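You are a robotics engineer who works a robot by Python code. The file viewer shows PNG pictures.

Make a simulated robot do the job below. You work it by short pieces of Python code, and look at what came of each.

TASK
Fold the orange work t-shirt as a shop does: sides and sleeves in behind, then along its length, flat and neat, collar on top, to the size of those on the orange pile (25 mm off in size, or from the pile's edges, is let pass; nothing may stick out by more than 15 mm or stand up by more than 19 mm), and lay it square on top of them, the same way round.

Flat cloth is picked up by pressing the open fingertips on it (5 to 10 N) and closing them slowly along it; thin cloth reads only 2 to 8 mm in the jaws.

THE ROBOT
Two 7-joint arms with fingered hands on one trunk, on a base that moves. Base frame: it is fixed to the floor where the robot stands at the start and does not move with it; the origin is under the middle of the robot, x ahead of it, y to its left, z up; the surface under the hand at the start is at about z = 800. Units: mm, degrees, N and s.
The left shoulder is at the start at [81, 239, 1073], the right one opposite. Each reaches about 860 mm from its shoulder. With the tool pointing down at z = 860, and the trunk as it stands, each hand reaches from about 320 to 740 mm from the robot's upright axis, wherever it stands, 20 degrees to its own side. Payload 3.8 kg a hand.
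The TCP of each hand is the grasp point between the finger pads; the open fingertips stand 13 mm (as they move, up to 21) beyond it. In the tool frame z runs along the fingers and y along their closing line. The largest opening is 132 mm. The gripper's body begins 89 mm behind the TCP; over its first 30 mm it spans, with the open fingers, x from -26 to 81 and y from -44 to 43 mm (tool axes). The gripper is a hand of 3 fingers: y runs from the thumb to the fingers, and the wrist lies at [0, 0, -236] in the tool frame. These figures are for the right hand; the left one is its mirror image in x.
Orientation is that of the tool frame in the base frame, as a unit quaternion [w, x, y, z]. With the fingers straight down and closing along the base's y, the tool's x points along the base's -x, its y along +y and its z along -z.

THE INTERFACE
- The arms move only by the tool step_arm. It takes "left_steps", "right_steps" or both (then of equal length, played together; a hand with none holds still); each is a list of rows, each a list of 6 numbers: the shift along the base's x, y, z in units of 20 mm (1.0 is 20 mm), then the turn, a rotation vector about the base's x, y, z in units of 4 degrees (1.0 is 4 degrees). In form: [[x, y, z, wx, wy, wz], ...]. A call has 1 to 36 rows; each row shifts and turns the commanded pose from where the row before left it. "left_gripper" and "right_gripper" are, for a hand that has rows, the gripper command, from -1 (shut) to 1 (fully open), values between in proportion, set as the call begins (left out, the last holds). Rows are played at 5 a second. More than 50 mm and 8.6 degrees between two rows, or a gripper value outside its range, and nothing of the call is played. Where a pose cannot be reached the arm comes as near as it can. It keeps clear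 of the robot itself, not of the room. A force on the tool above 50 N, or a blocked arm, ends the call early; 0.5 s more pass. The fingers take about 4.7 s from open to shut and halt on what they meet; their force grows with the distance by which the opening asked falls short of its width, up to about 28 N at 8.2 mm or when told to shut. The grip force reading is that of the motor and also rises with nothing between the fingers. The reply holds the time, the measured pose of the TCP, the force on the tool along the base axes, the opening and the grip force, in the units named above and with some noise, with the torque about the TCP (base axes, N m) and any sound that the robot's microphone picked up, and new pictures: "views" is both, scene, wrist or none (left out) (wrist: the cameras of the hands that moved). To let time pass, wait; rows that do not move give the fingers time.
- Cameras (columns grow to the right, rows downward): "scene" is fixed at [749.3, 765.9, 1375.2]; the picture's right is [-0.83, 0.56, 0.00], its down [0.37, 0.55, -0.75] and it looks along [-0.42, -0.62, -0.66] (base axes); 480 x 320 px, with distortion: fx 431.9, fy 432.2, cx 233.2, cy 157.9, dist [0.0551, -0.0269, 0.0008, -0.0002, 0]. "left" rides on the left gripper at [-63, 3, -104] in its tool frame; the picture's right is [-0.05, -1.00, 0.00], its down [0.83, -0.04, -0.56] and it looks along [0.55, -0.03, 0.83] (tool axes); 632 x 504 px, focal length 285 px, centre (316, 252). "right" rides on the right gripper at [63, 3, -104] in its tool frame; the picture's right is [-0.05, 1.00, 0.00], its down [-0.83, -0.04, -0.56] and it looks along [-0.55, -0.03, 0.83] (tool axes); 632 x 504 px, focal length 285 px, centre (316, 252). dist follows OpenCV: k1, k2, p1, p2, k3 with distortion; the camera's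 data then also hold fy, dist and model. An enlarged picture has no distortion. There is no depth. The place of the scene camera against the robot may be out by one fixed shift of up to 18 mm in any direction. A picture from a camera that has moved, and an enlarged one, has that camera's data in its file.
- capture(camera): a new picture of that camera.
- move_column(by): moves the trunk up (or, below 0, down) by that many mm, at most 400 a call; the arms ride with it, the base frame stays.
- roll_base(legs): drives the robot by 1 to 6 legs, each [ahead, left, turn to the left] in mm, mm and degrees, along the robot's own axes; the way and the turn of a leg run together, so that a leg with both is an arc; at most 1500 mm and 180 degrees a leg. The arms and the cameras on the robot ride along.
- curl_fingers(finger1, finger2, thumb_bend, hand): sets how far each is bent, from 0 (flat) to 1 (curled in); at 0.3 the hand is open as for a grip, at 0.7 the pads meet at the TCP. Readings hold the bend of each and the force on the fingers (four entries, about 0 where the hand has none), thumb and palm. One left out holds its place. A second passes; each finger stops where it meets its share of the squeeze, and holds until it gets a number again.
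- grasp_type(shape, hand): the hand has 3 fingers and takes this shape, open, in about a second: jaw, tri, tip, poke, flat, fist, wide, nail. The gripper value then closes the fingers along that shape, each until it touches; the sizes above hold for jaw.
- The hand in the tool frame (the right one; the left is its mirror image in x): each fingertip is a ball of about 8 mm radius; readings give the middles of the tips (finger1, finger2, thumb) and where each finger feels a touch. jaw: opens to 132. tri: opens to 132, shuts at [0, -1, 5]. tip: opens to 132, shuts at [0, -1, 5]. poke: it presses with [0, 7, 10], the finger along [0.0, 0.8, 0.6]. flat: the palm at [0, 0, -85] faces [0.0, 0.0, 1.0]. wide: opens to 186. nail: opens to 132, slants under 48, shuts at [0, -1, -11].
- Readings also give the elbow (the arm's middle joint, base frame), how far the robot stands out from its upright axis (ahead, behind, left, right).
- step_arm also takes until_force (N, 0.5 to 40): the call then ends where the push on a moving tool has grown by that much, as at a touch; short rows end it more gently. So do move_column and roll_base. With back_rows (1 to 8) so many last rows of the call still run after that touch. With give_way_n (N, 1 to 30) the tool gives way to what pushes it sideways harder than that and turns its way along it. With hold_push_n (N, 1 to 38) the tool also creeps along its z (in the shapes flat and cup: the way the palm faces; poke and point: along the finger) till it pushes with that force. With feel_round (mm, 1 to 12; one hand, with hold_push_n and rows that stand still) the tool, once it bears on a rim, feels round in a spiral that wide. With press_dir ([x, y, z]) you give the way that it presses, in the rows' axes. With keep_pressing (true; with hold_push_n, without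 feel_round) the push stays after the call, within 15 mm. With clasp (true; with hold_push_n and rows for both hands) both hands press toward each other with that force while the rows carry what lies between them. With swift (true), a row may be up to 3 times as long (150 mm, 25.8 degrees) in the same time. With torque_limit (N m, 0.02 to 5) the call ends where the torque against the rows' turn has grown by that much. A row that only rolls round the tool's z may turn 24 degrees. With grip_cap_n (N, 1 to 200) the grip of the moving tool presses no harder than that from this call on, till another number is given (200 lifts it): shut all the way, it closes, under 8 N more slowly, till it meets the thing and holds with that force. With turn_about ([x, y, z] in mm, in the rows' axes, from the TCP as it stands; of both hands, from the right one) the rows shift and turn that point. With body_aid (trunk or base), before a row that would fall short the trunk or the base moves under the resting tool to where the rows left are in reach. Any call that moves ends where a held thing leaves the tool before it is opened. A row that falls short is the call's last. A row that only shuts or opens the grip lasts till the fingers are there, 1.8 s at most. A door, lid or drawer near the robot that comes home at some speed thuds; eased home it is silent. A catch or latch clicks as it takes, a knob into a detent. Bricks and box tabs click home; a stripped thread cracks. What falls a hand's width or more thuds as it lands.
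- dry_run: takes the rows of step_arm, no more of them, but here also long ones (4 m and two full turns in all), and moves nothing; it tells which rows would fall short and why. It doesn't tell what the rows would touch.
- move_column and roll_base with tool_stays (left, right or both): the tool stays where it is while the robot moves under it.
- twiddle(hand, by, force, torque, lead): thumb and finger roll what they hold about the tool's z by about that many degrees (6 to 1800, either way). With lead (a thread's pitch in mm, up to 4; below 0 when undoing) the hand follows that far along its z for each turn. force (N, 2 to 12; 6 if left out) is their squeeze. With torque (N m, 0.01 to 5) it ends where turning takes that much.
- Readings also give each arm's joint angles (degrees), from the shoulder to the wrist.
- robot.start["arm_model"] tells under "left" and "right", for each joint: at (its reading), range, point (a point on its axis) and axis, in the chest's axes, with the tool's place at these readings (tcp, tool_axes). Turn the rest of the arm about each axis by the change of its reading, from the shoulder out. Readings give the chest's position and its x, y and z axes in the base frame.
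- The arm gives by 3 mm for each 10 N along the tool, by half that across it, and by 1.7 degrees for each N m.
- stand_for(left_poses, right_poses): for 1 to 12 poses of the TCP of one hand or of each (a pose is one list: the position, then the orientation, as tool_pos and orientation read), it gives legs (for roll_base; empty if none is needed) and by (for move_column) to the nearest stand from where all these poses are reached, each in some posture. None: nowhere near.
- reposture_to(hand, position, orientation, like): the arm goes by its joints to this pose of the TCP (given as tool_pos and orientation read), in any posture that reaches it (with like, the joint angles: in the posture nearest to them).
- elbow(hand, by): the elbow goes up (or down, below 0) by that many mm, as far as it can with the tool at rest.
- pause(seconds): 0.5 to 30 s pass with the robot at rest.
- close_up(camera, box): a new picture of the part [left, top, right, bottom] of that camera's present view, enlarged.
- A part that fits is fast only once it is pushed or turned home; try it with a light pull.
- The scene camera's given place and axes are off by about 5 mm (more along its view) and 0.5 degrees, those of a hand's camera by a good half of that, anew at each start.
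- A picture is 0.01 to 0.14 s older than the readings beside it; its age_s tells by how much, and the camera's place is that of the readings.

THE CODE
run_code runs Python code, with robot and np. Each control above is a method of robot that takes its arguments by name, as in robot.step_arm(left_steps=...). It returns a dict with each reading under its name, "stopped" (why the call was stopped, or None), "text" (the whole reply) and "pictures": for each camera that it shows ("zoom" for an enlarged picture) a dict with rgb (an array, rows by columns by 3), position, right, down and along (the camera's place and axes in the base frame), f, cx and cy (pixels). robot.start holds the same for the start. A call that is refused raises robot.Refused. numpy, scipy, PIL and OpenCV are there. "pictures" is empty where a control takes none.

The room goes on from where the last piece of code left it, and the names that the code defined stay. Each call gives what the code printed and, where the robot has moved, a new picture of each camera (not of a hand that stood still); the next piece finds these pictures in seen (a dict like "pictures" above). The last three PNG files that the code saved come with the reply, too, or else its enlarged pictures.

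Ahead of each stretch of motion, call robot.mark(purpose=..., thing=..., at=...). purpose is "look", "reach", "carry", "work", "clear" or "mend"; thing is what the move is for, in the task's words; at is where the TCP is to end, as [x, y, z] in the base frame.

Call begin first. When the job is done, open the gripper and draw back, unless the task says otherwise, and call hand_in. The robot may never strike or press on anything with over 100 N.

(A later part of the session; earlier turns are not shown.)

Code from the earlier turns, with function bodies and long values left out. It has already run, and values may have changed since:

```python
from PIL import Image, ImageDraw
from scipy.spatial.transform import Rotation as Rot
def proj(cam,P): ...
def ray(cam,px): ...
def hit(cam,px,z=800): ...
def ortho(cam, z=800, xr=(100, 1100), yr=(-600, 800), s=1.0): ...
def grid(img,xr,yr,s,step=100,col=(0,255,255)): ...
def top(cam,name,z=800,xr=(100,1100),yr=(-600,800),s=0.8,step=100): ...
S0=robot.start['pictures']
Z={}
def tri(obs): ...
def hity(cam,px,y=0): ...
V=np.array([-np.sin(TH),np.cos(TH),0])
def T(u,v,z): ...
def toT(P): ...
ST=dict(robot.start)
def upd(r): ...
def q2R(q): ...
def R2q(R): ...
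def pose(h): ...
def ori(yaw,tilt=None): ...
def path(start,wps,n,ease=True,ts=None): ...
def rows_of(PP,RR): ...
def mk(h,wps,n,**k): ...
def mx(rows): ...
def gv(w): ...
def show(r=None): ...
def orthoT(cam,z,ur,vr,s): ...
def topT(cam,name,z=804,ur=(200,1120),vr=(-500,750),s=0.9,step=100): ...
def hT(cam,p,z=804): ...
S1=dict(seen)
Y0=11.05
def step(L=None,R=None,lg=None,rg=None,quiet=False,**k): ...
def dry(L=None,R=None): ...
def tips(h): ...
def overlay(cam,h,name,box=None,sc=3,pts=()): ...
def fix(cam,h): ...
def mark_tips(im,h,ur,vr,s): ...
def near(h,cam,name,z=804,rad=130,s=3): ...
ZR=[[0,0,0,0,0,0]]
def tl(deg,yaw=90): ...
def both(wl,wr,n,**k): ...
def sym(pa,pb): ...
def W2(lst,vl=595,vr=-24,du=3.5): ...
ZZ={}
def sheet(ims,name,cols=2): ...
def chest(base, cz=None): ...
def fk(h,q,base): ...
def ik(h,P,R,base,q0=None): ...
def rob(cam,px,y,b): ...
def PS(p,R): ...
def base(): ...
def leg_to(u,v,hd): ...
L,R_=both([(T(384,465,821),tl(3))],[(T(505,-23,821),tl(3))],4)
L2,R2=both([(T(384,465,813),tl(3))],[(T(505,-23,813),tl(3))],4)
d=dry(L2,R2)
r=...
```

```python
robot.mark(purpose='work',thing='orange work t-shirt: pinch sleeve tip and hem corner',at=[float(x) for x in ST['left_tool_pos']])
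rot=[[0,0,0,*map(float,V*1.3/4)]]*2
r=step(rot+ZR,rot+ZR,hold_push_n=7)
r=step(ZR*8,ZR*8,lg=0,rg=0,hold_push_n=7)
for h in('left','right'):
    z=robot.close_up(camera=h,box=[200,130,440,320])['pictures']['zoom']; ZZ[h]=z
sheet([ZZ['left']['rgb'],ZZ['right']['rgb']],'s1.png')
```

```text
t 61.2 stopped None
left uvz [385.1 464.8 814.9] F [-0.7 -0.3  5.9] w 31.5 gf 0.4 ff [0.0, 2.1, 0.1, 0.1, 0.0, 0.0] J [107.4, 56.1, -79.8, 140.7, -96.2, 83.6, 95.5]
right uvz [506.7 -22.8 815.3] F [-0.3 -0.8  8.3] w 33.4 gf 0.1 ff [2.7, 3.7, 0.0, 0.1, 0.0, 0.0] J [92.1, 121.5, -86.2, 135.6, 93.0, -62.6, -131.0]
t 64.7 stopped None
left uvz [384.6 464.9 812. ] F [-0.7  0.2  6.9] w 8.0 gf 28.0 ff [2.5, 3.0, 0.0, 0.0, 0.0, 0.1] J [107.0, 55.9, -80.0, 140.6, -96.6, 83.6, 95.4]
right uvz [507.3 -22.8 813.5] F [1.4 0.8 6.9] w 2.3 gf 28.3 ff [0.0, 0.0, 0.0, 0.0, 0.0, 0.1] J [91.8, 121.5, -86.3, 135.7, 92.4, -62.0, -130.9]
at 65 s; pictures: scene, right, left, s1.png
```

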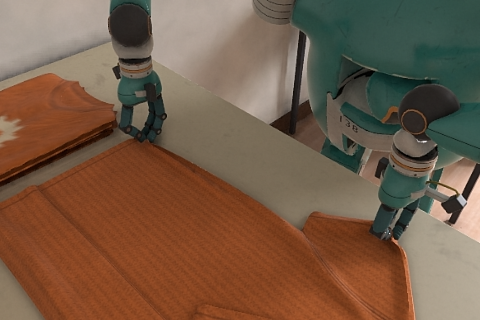

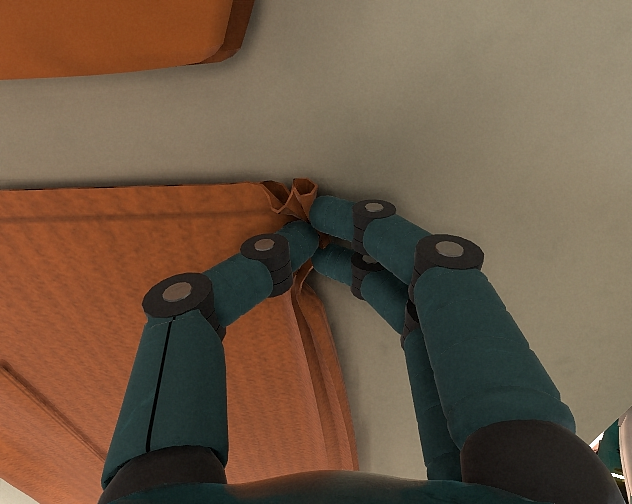

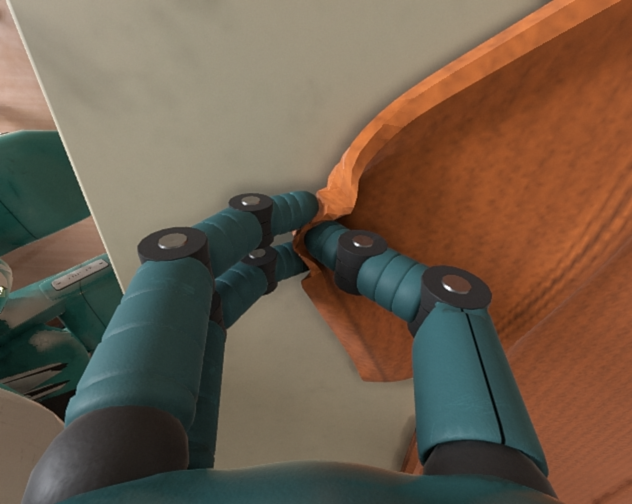

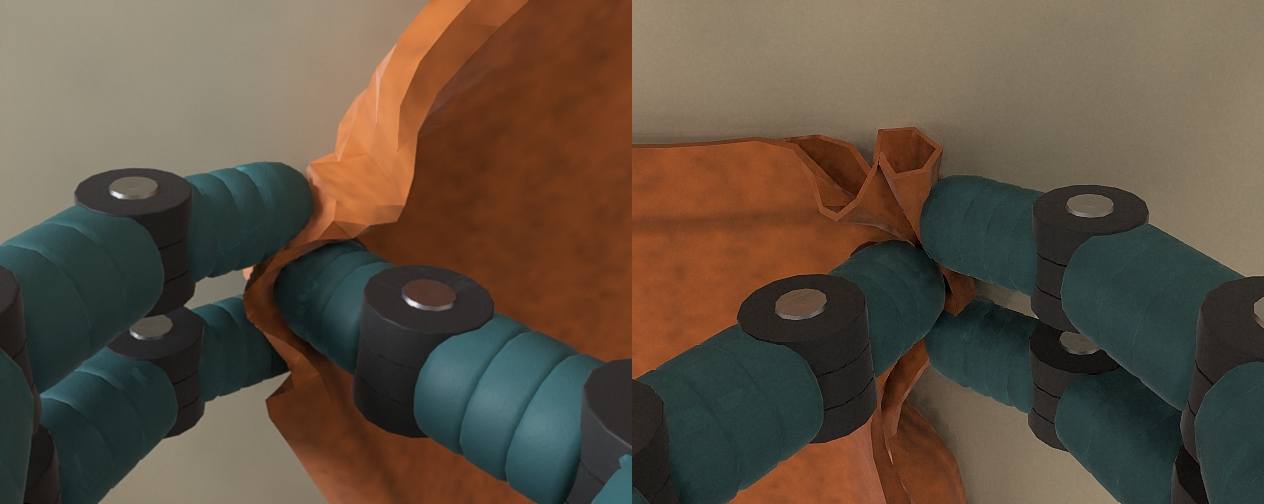

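```python
print(ST['left_fingertips'],ST['right_fingertips'])
robot.mark(purpose='work',thing='orange work t-shirt: fold the second side in',at=[float(x) for x in T(805,465,835)])
L,R_=both([(T(392,465,850),tl(2)),(T(410,465,895),tl(4))],[(T(511,-23,832),tl(0)),(T(520,-23,852),tl(0))],7)
print(dry(L,R_))
r=step(L,R_)
for h in('left','right'):
    z=robot.close_up(camera=h,box=[200,130,440,320])['pictures']['zoom']; ZZ[h]=z
sheet([ZZ['left']['rgb'],ZZ['right']['rgb']],'s1.png')
```

```text
[[-11.5, 7.2, 3.6], [11.6, 6.4, 3.3], [-0.2, -3.3, -1.7]] [[12.5, 0.6, 4.4], [-12.3, 1.3, 4.3], [0.3, -10.9, 2.6]]
every row is in reach
t 66.7 stopped None
left uvz [410.4 465.  892.4] F [ 0.   0.  -0.1] w 7.3 gf 28.0 ff [0.0, 0.0, 0.0, 0.0, 0.1, 0.0] J [116.2, 59.4, -72.0, 138.0, -83.7, 87.1, 91.6]
right uvz [519.1 -22.8 849.6] F [-0.   0.3 -0.3] w 2.1 gf 28.1 ff [0.0, 0.0, 0.1, 0.0, 0.1, 0.0] J [94.8, 121.7, -81.1, 132.6, 99.9, -69.7, -133.9]
at 67 s; pictures: scene, right, left, s1.png
```

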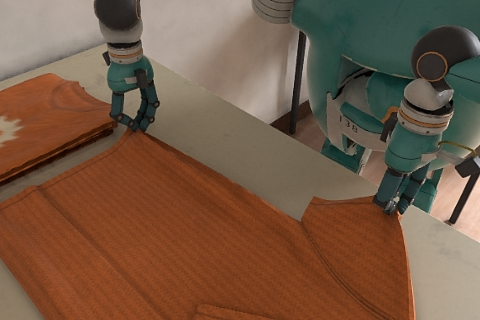

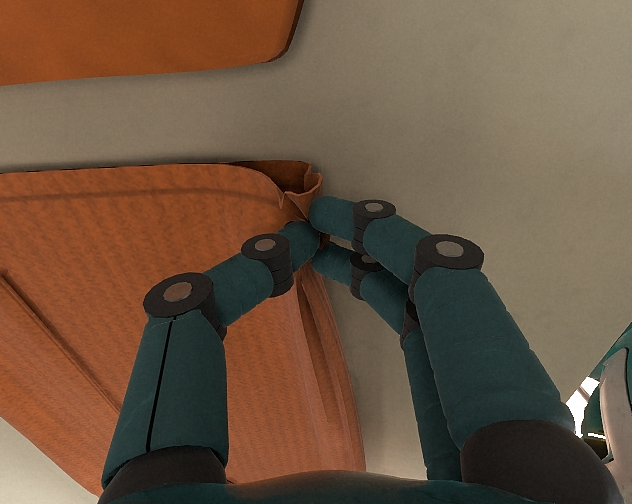

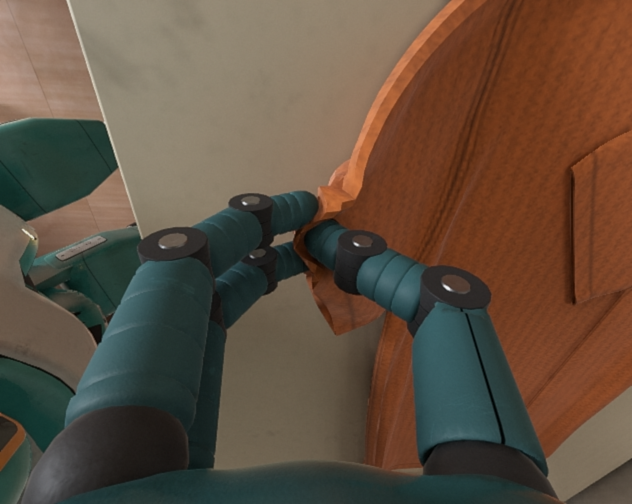

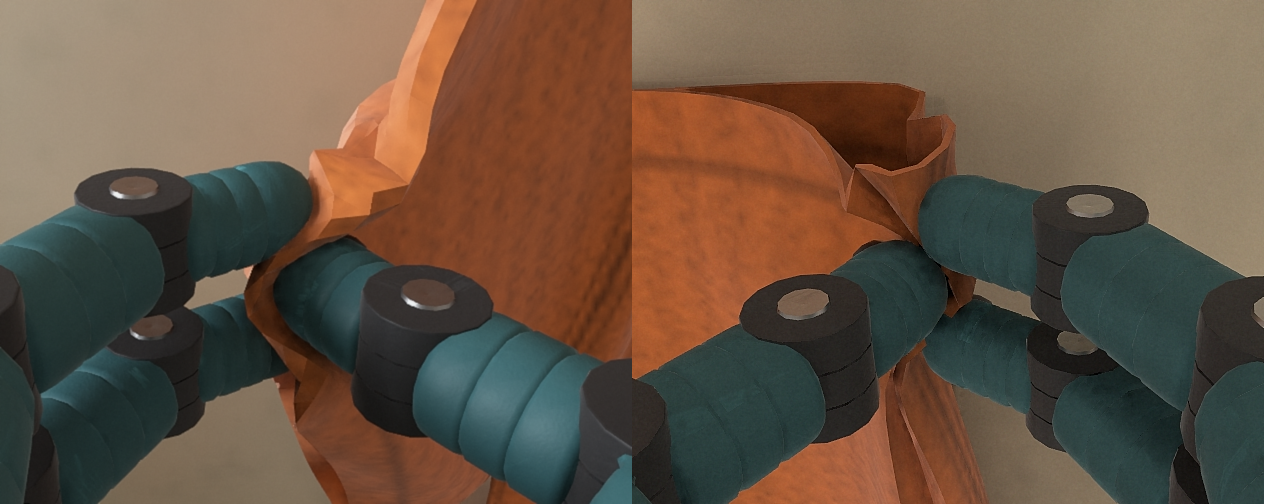

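```python
L,R_=both([(T(485,465,965),tl(5)),(T(595,465,990),tl(8)),(T(700,465,950),tl(12)),(T(760,465,880),tl(14))],
          [(T(548,-23,880),tl(-3)),(T(595,-23,893),tl(-8)),(T(640,-23,880),tl(-14)),(T(668,-23,855),tl(-18))],20,ts=[0,1,2.1,3.2,4.1])
print(mx(L),dry(L,R_))
r=step(L,R_,views='both'); P=S6=r['pictures']
def tops(P,z=806,ur=(450,950),vr=(-150,700),s=1.3):
    ims=[np.array(grid(orthoT(fix(P[k],k),z,ur,vr,s),ur,vr,s,50)) for k in ('right','left','scene') if k in P]
    sheet(ims,'tops.png',cols=1)
tops(P)
```

```text
(np.float64(27.5), np.float64(0.9)) every row is in reach
t 71.5 stopped None
left uvz [759.7 465.6 880.3] F [-0.  -0.2  0.4] w 7.3 gf 27.9 ff [0.1, 0.0, 0.1, 0.1, 0.0, 0.1] J [117.6, 30.0, -76.3, 54.8, -94.7, 79.9, 37.6]
right uvz [667.9 -23.7 854.8] F [-0.4  0.2 -0.3] w 2.1 gf 28.0 ff [0.0, 0.0, 0.0, 0.0, 0.0, 0.0] J [99.5, 88.2, -79.1, 80.3, 108.6, -96.6, -152.5]
at 72 s; pictures: scene, right, left, tops.png
```

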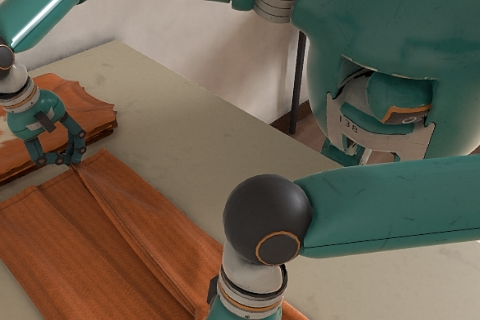

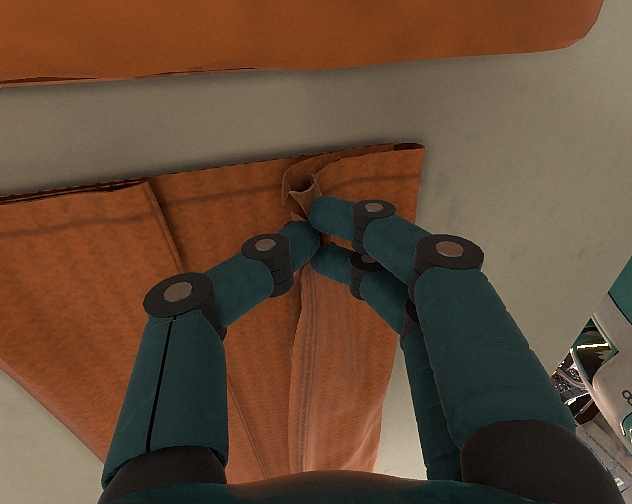

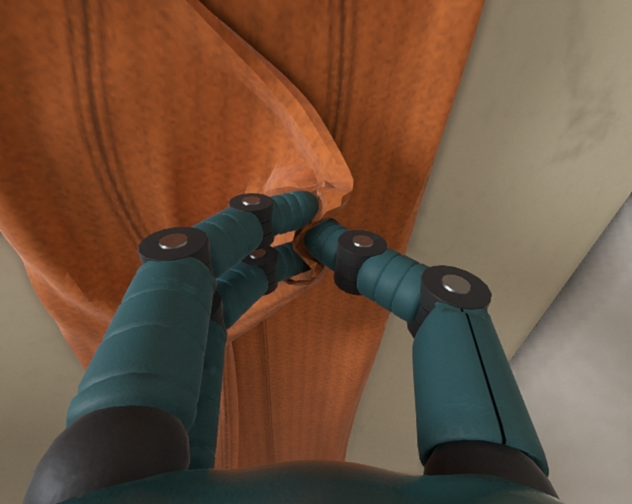

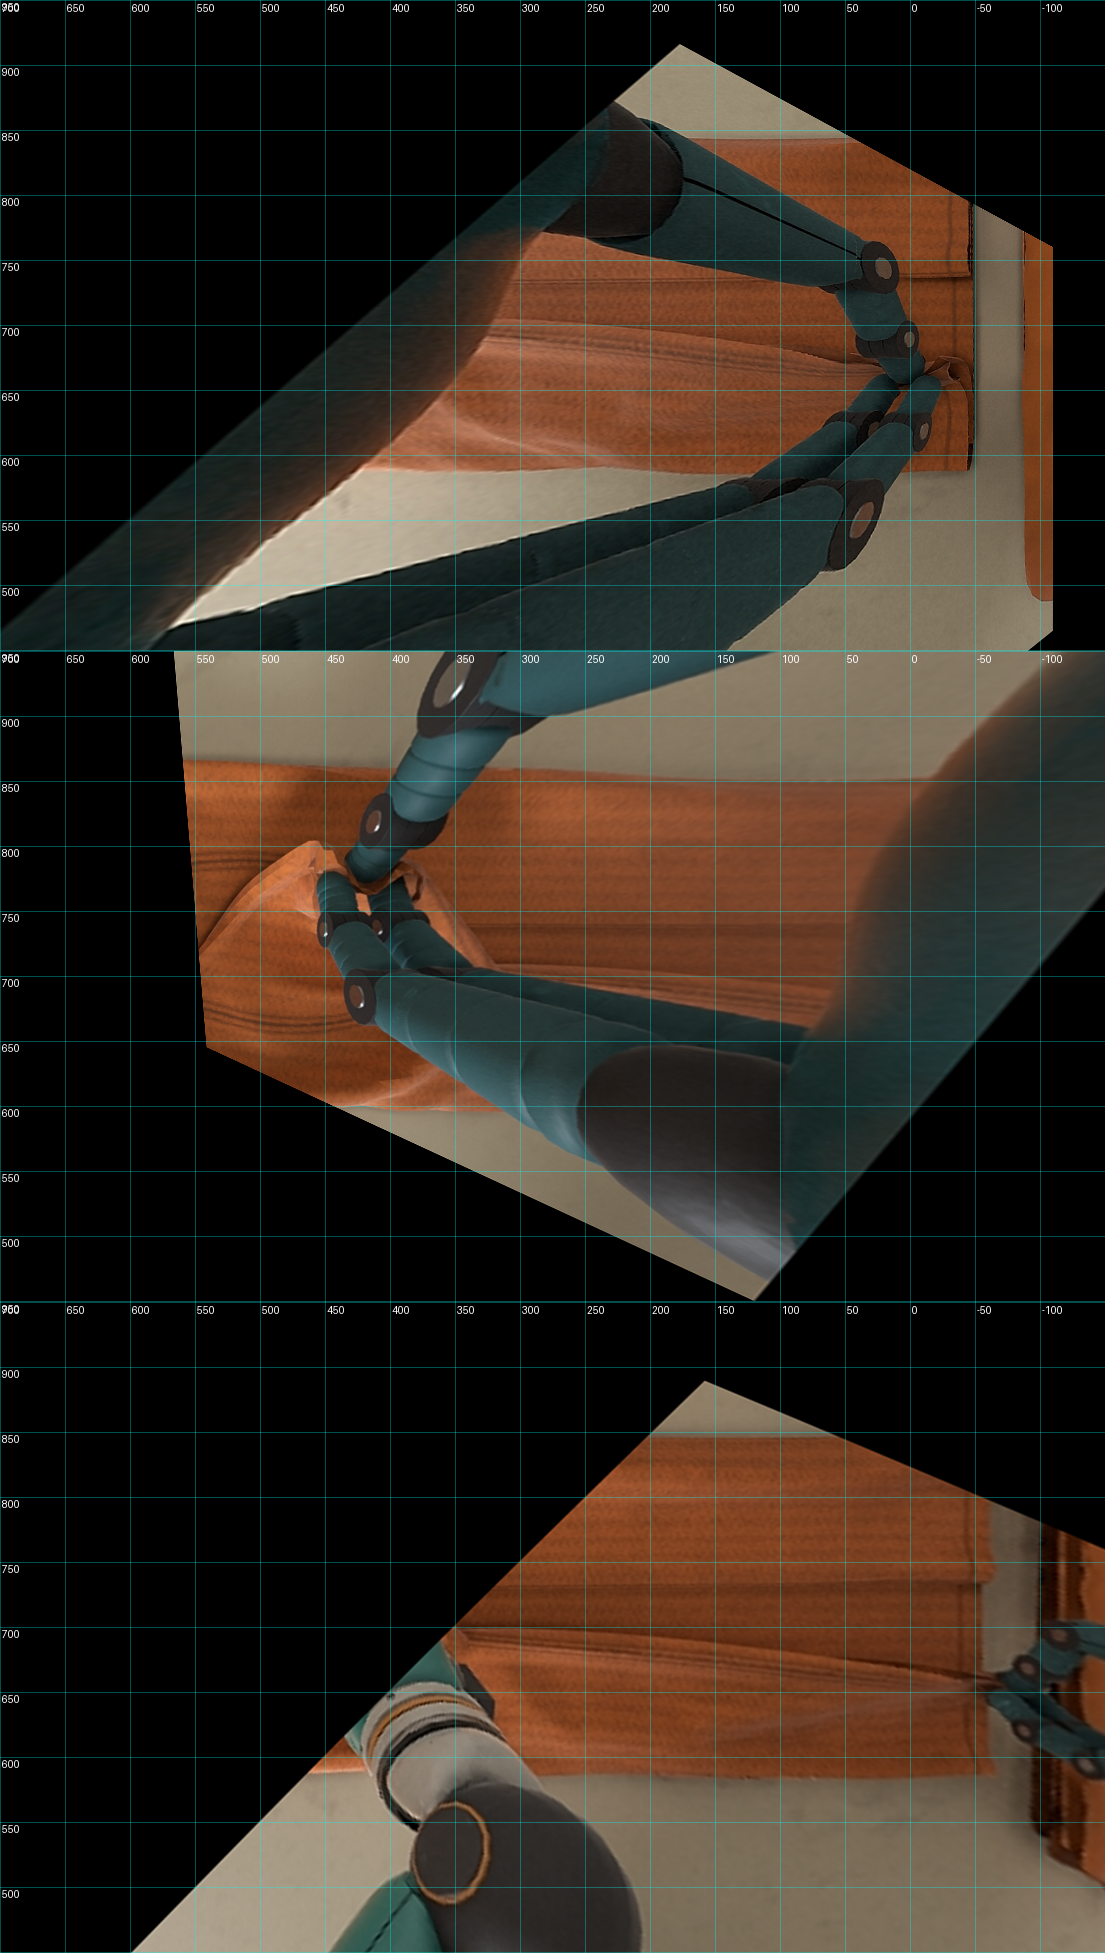

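```python
L,R_=both([(T(767,465,836),tl(12))],[(T(674,-23,831),tl(-18))],6)
print(dry(L,R_))
r=step(L,R_,until_force=4)
robot.mark(purpose='clear',thing='orange work t-shirt: second fold',at=[float(x) for x in T(780,465,900)])
r=step(ZR*5,ZR*5,lg=36,rg=32)
```

```text
every row is in reach
t 74.1 stopped None
left uvz [767.8 465.  836.1] F [-0.2 -0.4  0.7] w 7.3 gf 27.9 ff [0.0, 0.1, 0.1, 0.0, 0.1, 0.0] J [114.7, 25.8, -77.3, 47.8, -95.3, 77.2, 34.2]
right uvz [674.2 -23.7 830.8] F [0.2 0.3 0.4] w 2.1 gf 27.8 ff [0.0, 0.0, 0.0, 0.0, 0.1, 0.0] J [97.0, 86.0, -79.3, 77.6, 108.3, -94.4, -153.6]
t 75.9 stopped None
left uvz [767.8 465.2 836. ] F [ 0.1 -0.1  0.5] w 35.7 gf 0.1 ff [0.0, 0.1, 0.0, 0.0, 0.1, 0.0] J [114.6, 25.8, -77.3, 47.8, -95.3, 77.2, 34.2]
right uvz [674.2 -23.6 831. ] F [ 0.1 -0.   0.2] w 31.7 gf 0.0 ff [0.0, 0.1, 0.0, 0.0, 0.1, 0.0] J [97.0, 86.1, -79.3, 77.6, 108.3, -94.4, -153.6]
at 76 s; pictures: scene, right, left
```

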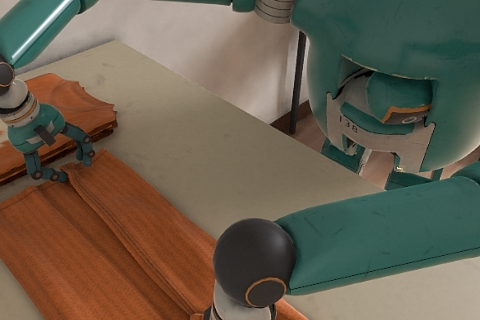

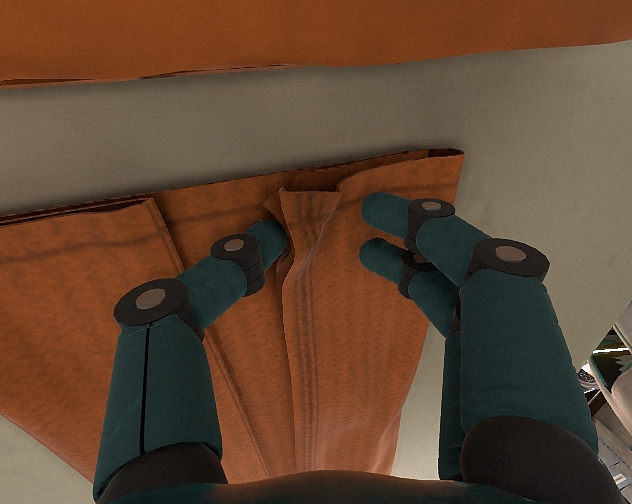

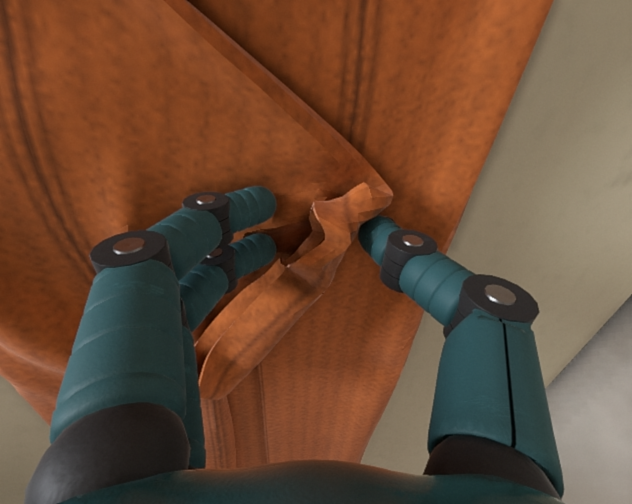

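```python
L,R_=both([(T(800,462,840),tl(19)),(T(838,460,846),tl(27)),(T(835,465,890),tl(27))],[(T(692,-23,833),tl(-14)),(T(712,-23,842),tl(-9)),(T(716,-23,885),tl(-4))],12,ts=[0,1,2,3])
d=dry(L,R_); print(d)
if 'every row' in d: r=step(L,R_)
```

```text
every row is in reach
t 79.3 stopped None
left uvz [834.3 465.5 890.2] F [ 0.4 -0.2  0.1] w 35.7 gf 0.1 ff [0.0, 0.0, 0.0, 0.0, 0.0, 0.1] J [118.5, 23.6, -77.4, 41.0, -100.3, 67.3, 32.2]
right uvz [716.  -22.5 885.4] F [ 0.3 -0.2  0. ] w 31.7 gf 0.0 ff [0.0, 0.1, 0.1, 0.0, 0.0, 0.1] J [100.7, 90.1, -74.2, 81.5, 102.7, -90.7, -151.6]
at 79 s; pictures: scene, right, left
```

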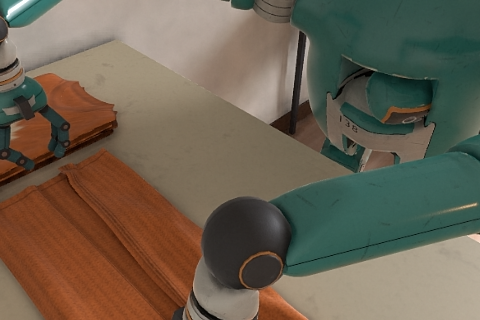

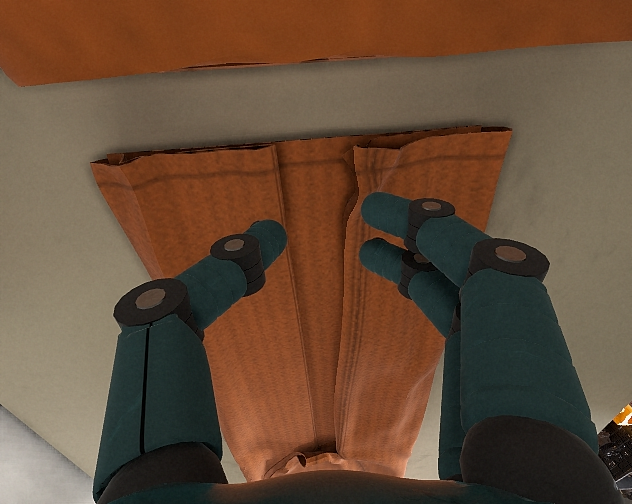

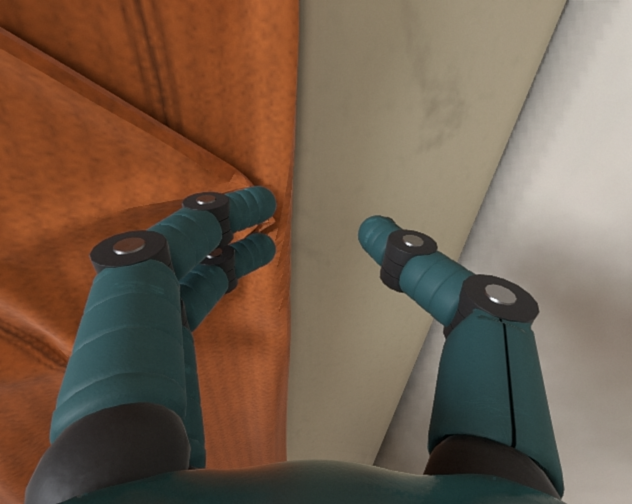

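```python
robot.mark(purpose='reach',thing='orange work t-shirt: hem, for the fold along its length',at=[float(x) for x in T(640,-20,820)])
L,R_=both([(T(780,500,970),tl(14)),(T(690,535,1030),tl(0))],[(T(745,-20,1010),tl(0))],10)
d=dry(L,R_); print(d)
if 'every row' in d:
    r=step(L,R_,views='both'); P=S7=r['pictures']; tops(P,z=810)
    for n,h,b in(('a','left',[100,0,560,300]),('b','right',[220,300,440,470]),('c','scene',[0,130,320,320])):
        z=robot.close_up(camera=h,box=b)['pictures']['zoom']; ZZ[n]=fix(z,h)
    sheet([ZZ[k]['rgb'] for k in 'abc'],'s1.png')
```

```text
every row is in reach
t 82.0 stopped None
left uvz [ 690.2  533.8 1030.3] F [0.  0.  0.2] w 35.7 gf 0.0 ff [0.0, 0.0, 0.0, 0.0, 0.0, 0.0] J [128.6, 38.6, -71.1, 51.1, -82.5, 105.8, 29.6]
right uvz [ 745.   -19.9 1009.6] F [ 0.1 -0.5 -0.1] w 31.7 gf 0.2 ff [0.1, 0.0, 0.0, 0.0, 0.0, 0.0] J [114.3, 86.1, -69.9, 69.9, 98.7, -105.4, -155.0]
at 82 s; pictures: scene, right, left, tops.png, s1.png
```

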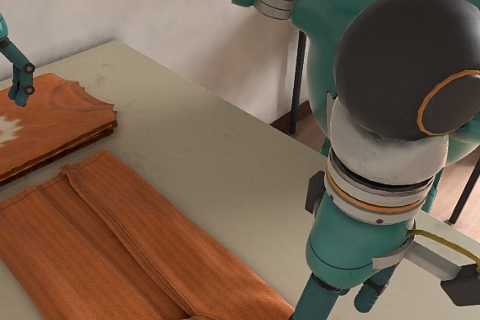

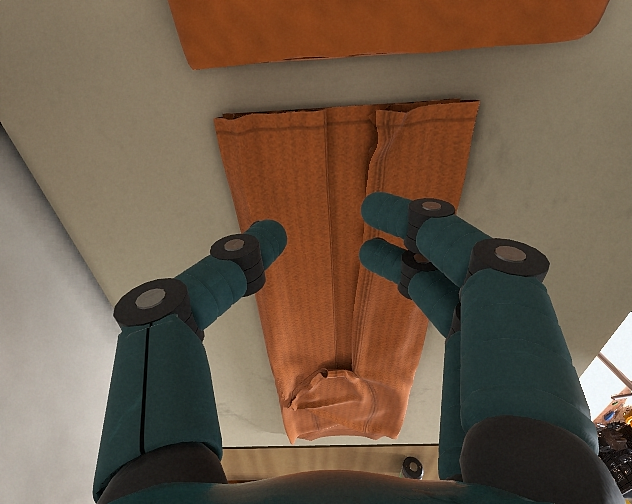

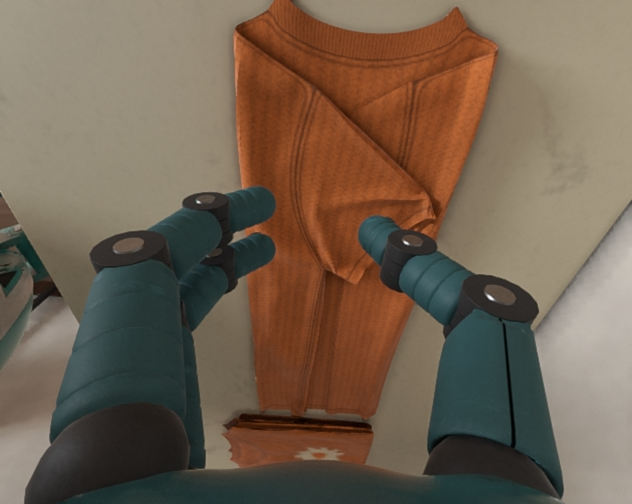

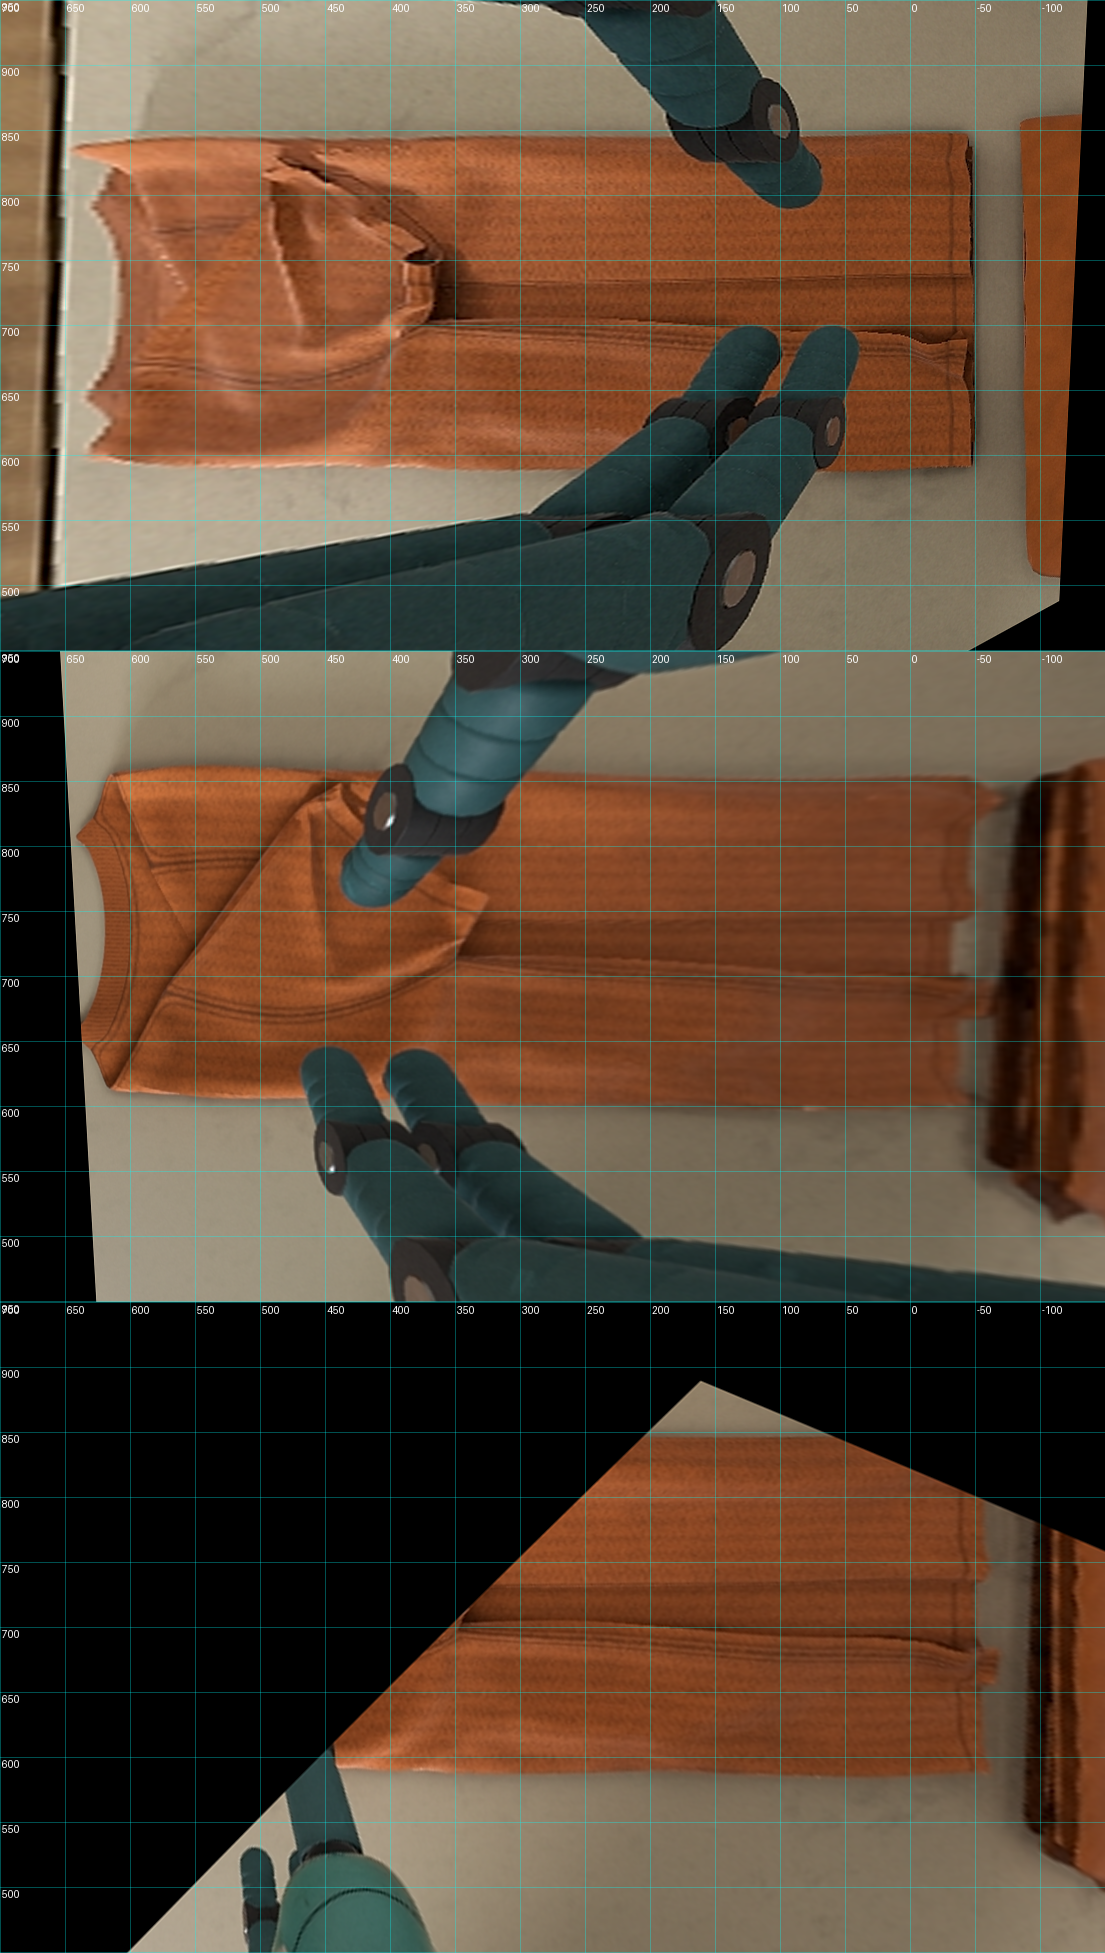

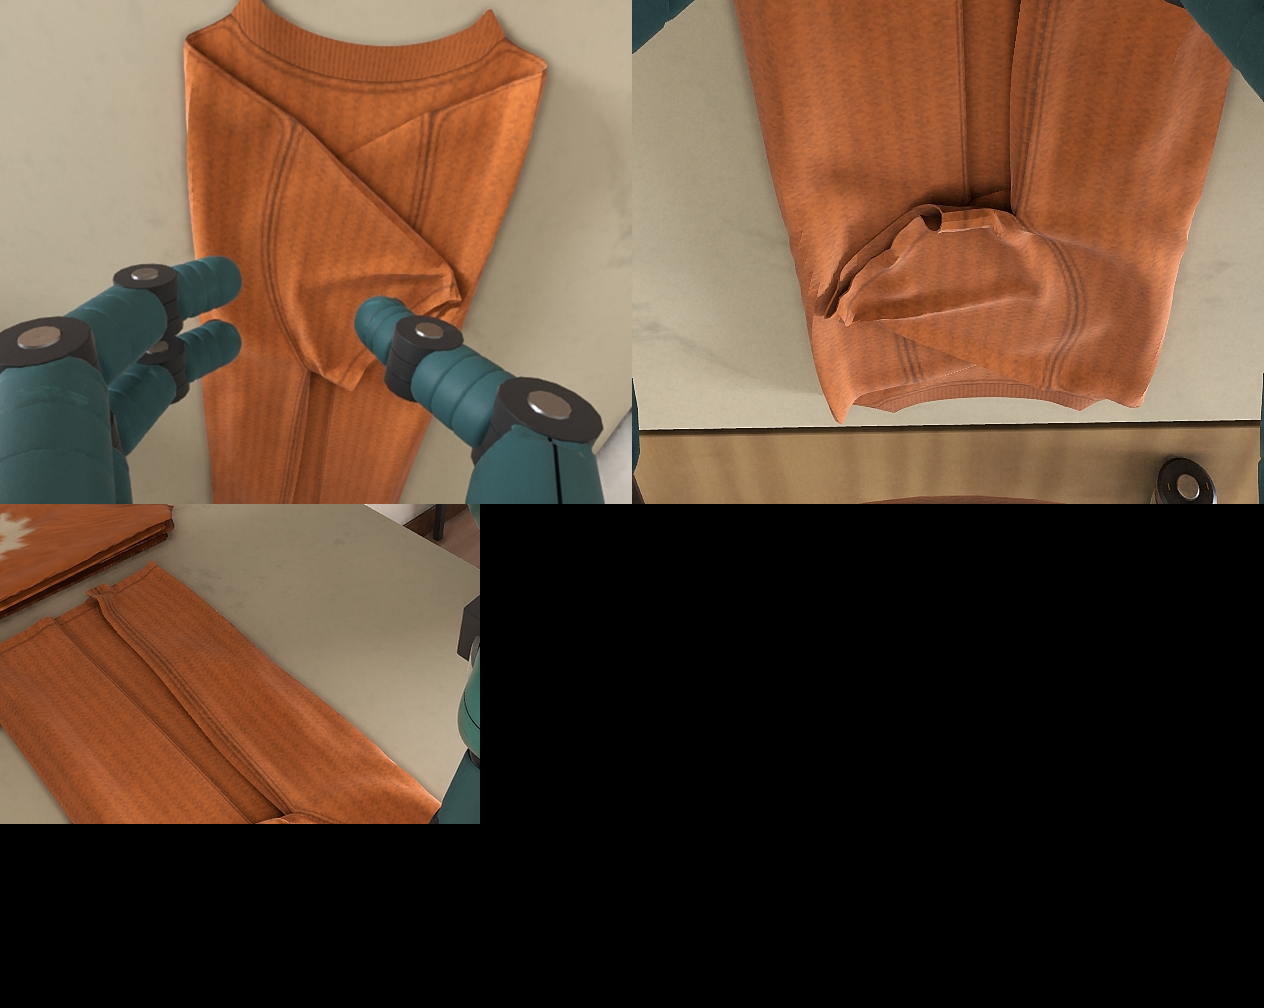

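```python
for n,h,b in(('a','left',[290,170,450,300]),('b','right',[275,350,385,430])):
    z=robot.close_up(camera=h,box=b)['pictures']['zoom']; ZZ[n]=fix(z,h)
sheet([ZZ[k]['rgb'] for k in 'ab'],'s1.png')
cr=fix(S7['right'],'right'); cl=S7['left']
for n,o in [('cuff low',[(cr,(326,369)),(cl,(357,283))]),('armpit',[(cr,(353,373)),(cl,(326,269))]),('far shoulder',[(cr,(292,445)),(cl,(498,48))]),('near shoulder',[(cr,(397,438)),(cl,(235,28))]),('collar far',[(cr,(310,441)),(cl,(458,6))]),('tip',[(cr,(290,406)),(cl,(436,212))]),('hem far',[(cr,(214,118)),(cl,(374,417))]),('hem near',[(cr,(480,100)),(cl,(259,414))])]:
    p,e=tri(o); print(n,toT(p).round(),e)
for n,p in [('pile far-left',(192,69)),('pile near-left',(590,33))]: print(n,hT(cr,p,838))
print(toT(tri([(cr,(192,69)),(fix(Z['b'],'right'),(488,426))])[0]),tri([(cr,(192,69)),(fix(Z['b'],'right'),(488,426))])[1])
z=robot.close_up(camera='left',box=[210,395,390,475])['pictures']['zoom']; ZZ['p']=z; Image.fromarray(z['rgb']).save('s2.png')
```

```text
cuff low [754. 341. 827.] [5.5, 5.5]
armpit [709. 359. 823.] [5.9, 5.9]
far shoulder [838. 613. 829.] [7.6, 7.6]
near shoulder [607. 615. 815.] [8.1, 8.1]
collar far [801. 641. 810.] [8.0, 8.0]
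tip [828. 456. 828.] [9.0, 9.0]
hem far [847. -44. 817.] [3.3, 3.3]
hem near [597. -48. 817.] [2.3, 2.3]
pile far-left [846. -85. 838.]
pile near-left [533. -93. 838.]
[849.62208325 -86.2421918  827.5       ] [1.7, 1.7]
at 82 s; pictures: s1.png, s2.png
```

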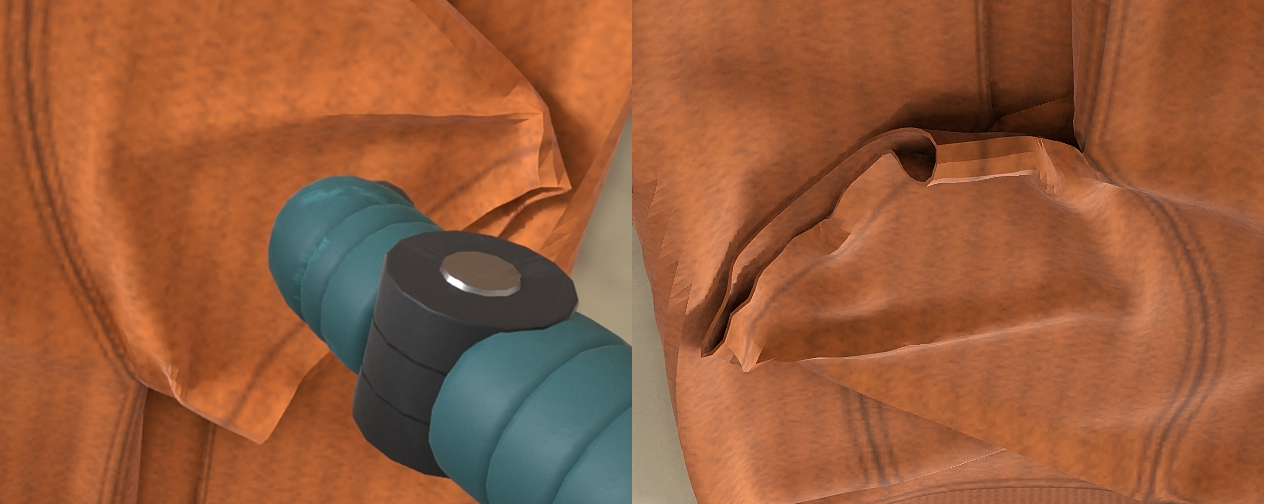

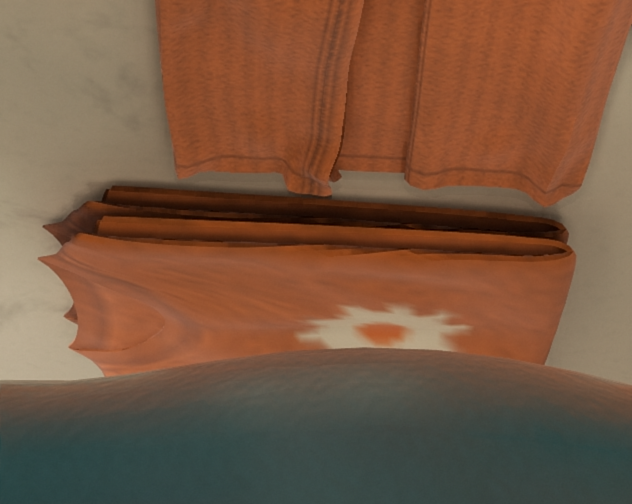

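```python
qL=[100,60,-62,70,-88,85,140]; qR=[100,75,-62,70,92,-85,-50]
def chk(tag,b,pl,Rl,pr,Rr,ql=qL,qr=qR):
    a=ik('left',pl,Rl,b,ql); c=ik('right',pr,Rr,b,qr); print(tag,b,'\n  L',*a,'\n  R',*c)
for b in [(110,95,16),(110,60,16)]:
    chk('start',b,T(635,0,818),tl(0,180),T(803,0,818),tl(0,0))
    chk('up',b,T(635,105,985),tl(0,180),T(803,105,985),tl(0,0))
for b in [(110,460,16),(110,500,16)]:
    chk('end',b,T(640,565,840),tl(0,180),T(808,565,840),tl(0,0))
chk('foldend',(110,330,16),T(638,305,820),tl(0,180),T(806,305,820),tl(0,0))
for b in [(130,0,-5),(130,-40,0),(140,20,-10)]:
    for t in (12,22):
        chk('pile end t%d'%t,b,T(835,-135,865),tl(t,90),T(835,-303,865),tl(t,-90),[100,30,-70,40,-90,80,70],[100,60,-70,40,92,-80,30])
```

```text
start (110, 95, 16) 
  L 0.0 [120. -10. -72.  33. -95.  88. 142.] [ 427.  215. 1066.] 
  R 0.0 [100.  58. -68.  65.  88. -88. -45.] [ 573. -191. 1066.]
up (110, 95, 16) 
  L 0.0 [129.  15. -66.  57. -85. 102. 146.] [ 448.  329. 1155.] 
  R 0.0 [ 121.   43.  -68.   44.   90. -104.  -45.] [ 577.  -77. 1149.]
start (110, 60, 16) 
  L 0.0 [118.  -1. -73.  47. -95.  89. 146.] [ 444.  230. 1063.] 
  R 0.0 [102.  53. -69.  62.  88. -88. -43.] [ 579. -198. 1065.]
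up (110, 60, 16) 
  L 0.0 [127.  21. -66.  63. -85. 103. 146.] [ 448.  328. 1153.] 
  R 0.0 [ 124.   35.  -69.   34.   89. -104.  -48.] [ 569.  -69. 1152.]
end (110, 460, 16) 
  L 0.0 [111.  27. -71.  75. -94.  92. 145.] [ 444.  791. 1069.] 
  R 3.3 [117.  17. -81.  11.  97. -88. -55.] [ 543.  417. 1081.]
end (110, 500, 16) 
  L 0.0 [113.  22. -72.  70. -94.  92. 147.] [ 451.  797. 1070.] 
  R 0.0 [112.  31. -70.  35.  86. -90. -46.] [ 574.  378. 1076.]
foldend (110, 330, 16) 
  L 0.0 [116.   6. -73.  55. -95.  89. 147.] [ 452.  539. 1062.] 
  R 0.0 [104.  48. -70.  57.  87. -89. -43.] [ 583.  106. 1065.]
pile end t12 (130, 0, -5) 
  L 25.1 [123.   3. -80.  11. -92.  78.  40.] [ 510.   47. 1091.] 
  R 0.0 [109.  48. -72.  48.  87. -80.  19.] [ 495. -372. 1090.]
pile end t22 (130, 0, -5) 
  L 0.0 [ 122.    3.  -79.   17. -101.   73.   47.] [ 512.   51. 1087.] 
  R 0.0 [105.  56. -71.  66.  80. -71.  30.] [ 470. -418. 1085.]
pile end t12 (130, -40, 0) 
  L 25.6 [123.   1. -81.  11. -90.  77.  36.] [ 499.   31. 1091.] 
  R 0.0 [107.  55. -72.  60.  86. -80.  29.] [ 510. -418. 1092.]
pile end t22 (130, -40, 0) 
  L 0.0 [ 122.    3.  -78.   19. -101.   73.   44.] [ 505.   41. 1088.] 
  R 0.0 [103.  62. -70.  75.  78. -72.  38.] [ 489. -455. 1087.]
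pile end t12 (140, 20, -10) 
  L 10.4 [121.   5. -74.  11. -98.  80.  42.] [ 532.   47. 1092.] 
  R 0.0 [112.  41. -73.  39.  87. -80.  13.] [ 489. -343. 1090.]
pile end t22 (140, 20, -10) 
  L 0.0 [ 119.   16.  -79.   39. -105.   77.   60.] [ 564.  101. 1092.] 
  R 0.0 [107.  51. -72.  61.  81. -70.  26.] [ 463. -397. 1084.]
at 82 s; pictures: none, as the robot has not moved
```

```python
r=robot.roll_base(legs=[leg_to(108,85,16)],tool_stays='right'); show(r); print(base(),toT(ST['right_elbow']).round(),ST['stands out'])
L,R_=both([(T(655,120,990),tl(0,145)),(T(634,2,900),tl(0,180))],[(T(790,-8,965),tl(0,35)),(T(805,2,900),tl(0,0))],16)
print(mx(L),mx(R_),dry(L,R_))
```

```text
t 87.0 stopped None
left uvz [ 682.8  342.6 1029.9] F [-0.2  0.1  0.2] w 35.7 gf 0.1 ff [0.1, 0.0, 0.0, 0.0, 0.1, 0.0] J [128.6, 38.6, -71.1, 51.1, -82.5, 105.8, 29.5]
right uvz [ 744.6  -21.3 1009.5] F [ 0.2 -0.   0. ] w 31.7 gf 0.1 ff [0.1, 0.0, 0.0, 0.1, 0.0, 0.1] J [120.2, 68.6, -71.1, 75.7, 100.5, -104.3, -128.3]
(np.float64(107.4), np.float64(87.0), 16.1) [ 544. -227. 1168.] [690.0, 280.0, 330.0, 490.0]
(np.float64(28.9), np.float64(6.9)) (np.float64(11.9), np.float64(7.2)) every row is in reach
at 87 s; pictures: scene, left
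```

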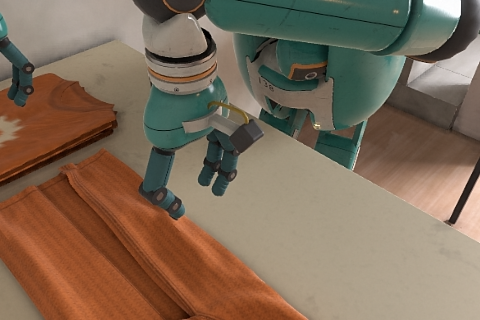

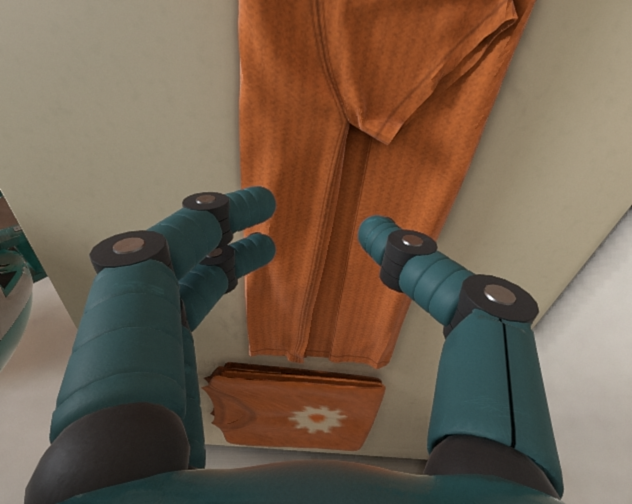

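```python
S8=dict(seen)
z=robot.close_up(camera='left',box=[190,345,410,465])['pictures']['zoom']; ZP=z
ur=(460,900); vr=(-400,0)
im=np.array(grid(orthoT(z,838,ur,vr,1.8),ur,vr,1.8,20))
im2=np.array(grid(orthoT(fix(Z['b'],'right'),838,ur,vr,1.8),ur,vr,1.8,20))
sheet([im,im2],'pile.png')
L,R_=both([(T(655,120,985),tl(0,145)),(T(636,10,900),tl(0,178)),(T(634,2,850),tl(0,180))],[(T(788,-8,965),tl(0,38)),(T(803,1,895),tl(0,2)),(T(804,2,850),tl(0,0))],18,ts=[0,5,9,10.5])
d=dry(L,R_); print(mx(L),mx(R_),d)
if 'every row' in d:
    r=step(L,R_,lg=52,rg=52,views='wrist'); P=r['pictures']
    near('left',P['left'],'nl.png',z=810,rad=110); near('right',P['right'],'nr.png',z=810,rad=110)
```

```text
(np.float64(30.4), np.float64(7.6)) (np.float64(14.3), np.float64(7.6)) every row is in reach
t 91.0 stopped None
left uvz [634.3   1.2 849.8] F [0.  0.  0.4] w 51.4 gf 0.1 ff [0.1, 0.0, 0.0, 0.1, 0.1, 0.0] J [126.3, -5.9, -79.7, 34.7, -82.9, 87.5, 141.0]
right uvz [803.2   2.2 850.3] F [ 0.2 -0.1  0. ] w 51.7 gf 0.1 ff [0.0, 0.0, 0.1, 0.1, 0.0, 0.1] J [108.7, 57.3, -77.8, 61.3, 95.4, -87.0, -46.0]
at 91 s; pictures: scene, right, left, pile.png, nl.png, nr.png
```

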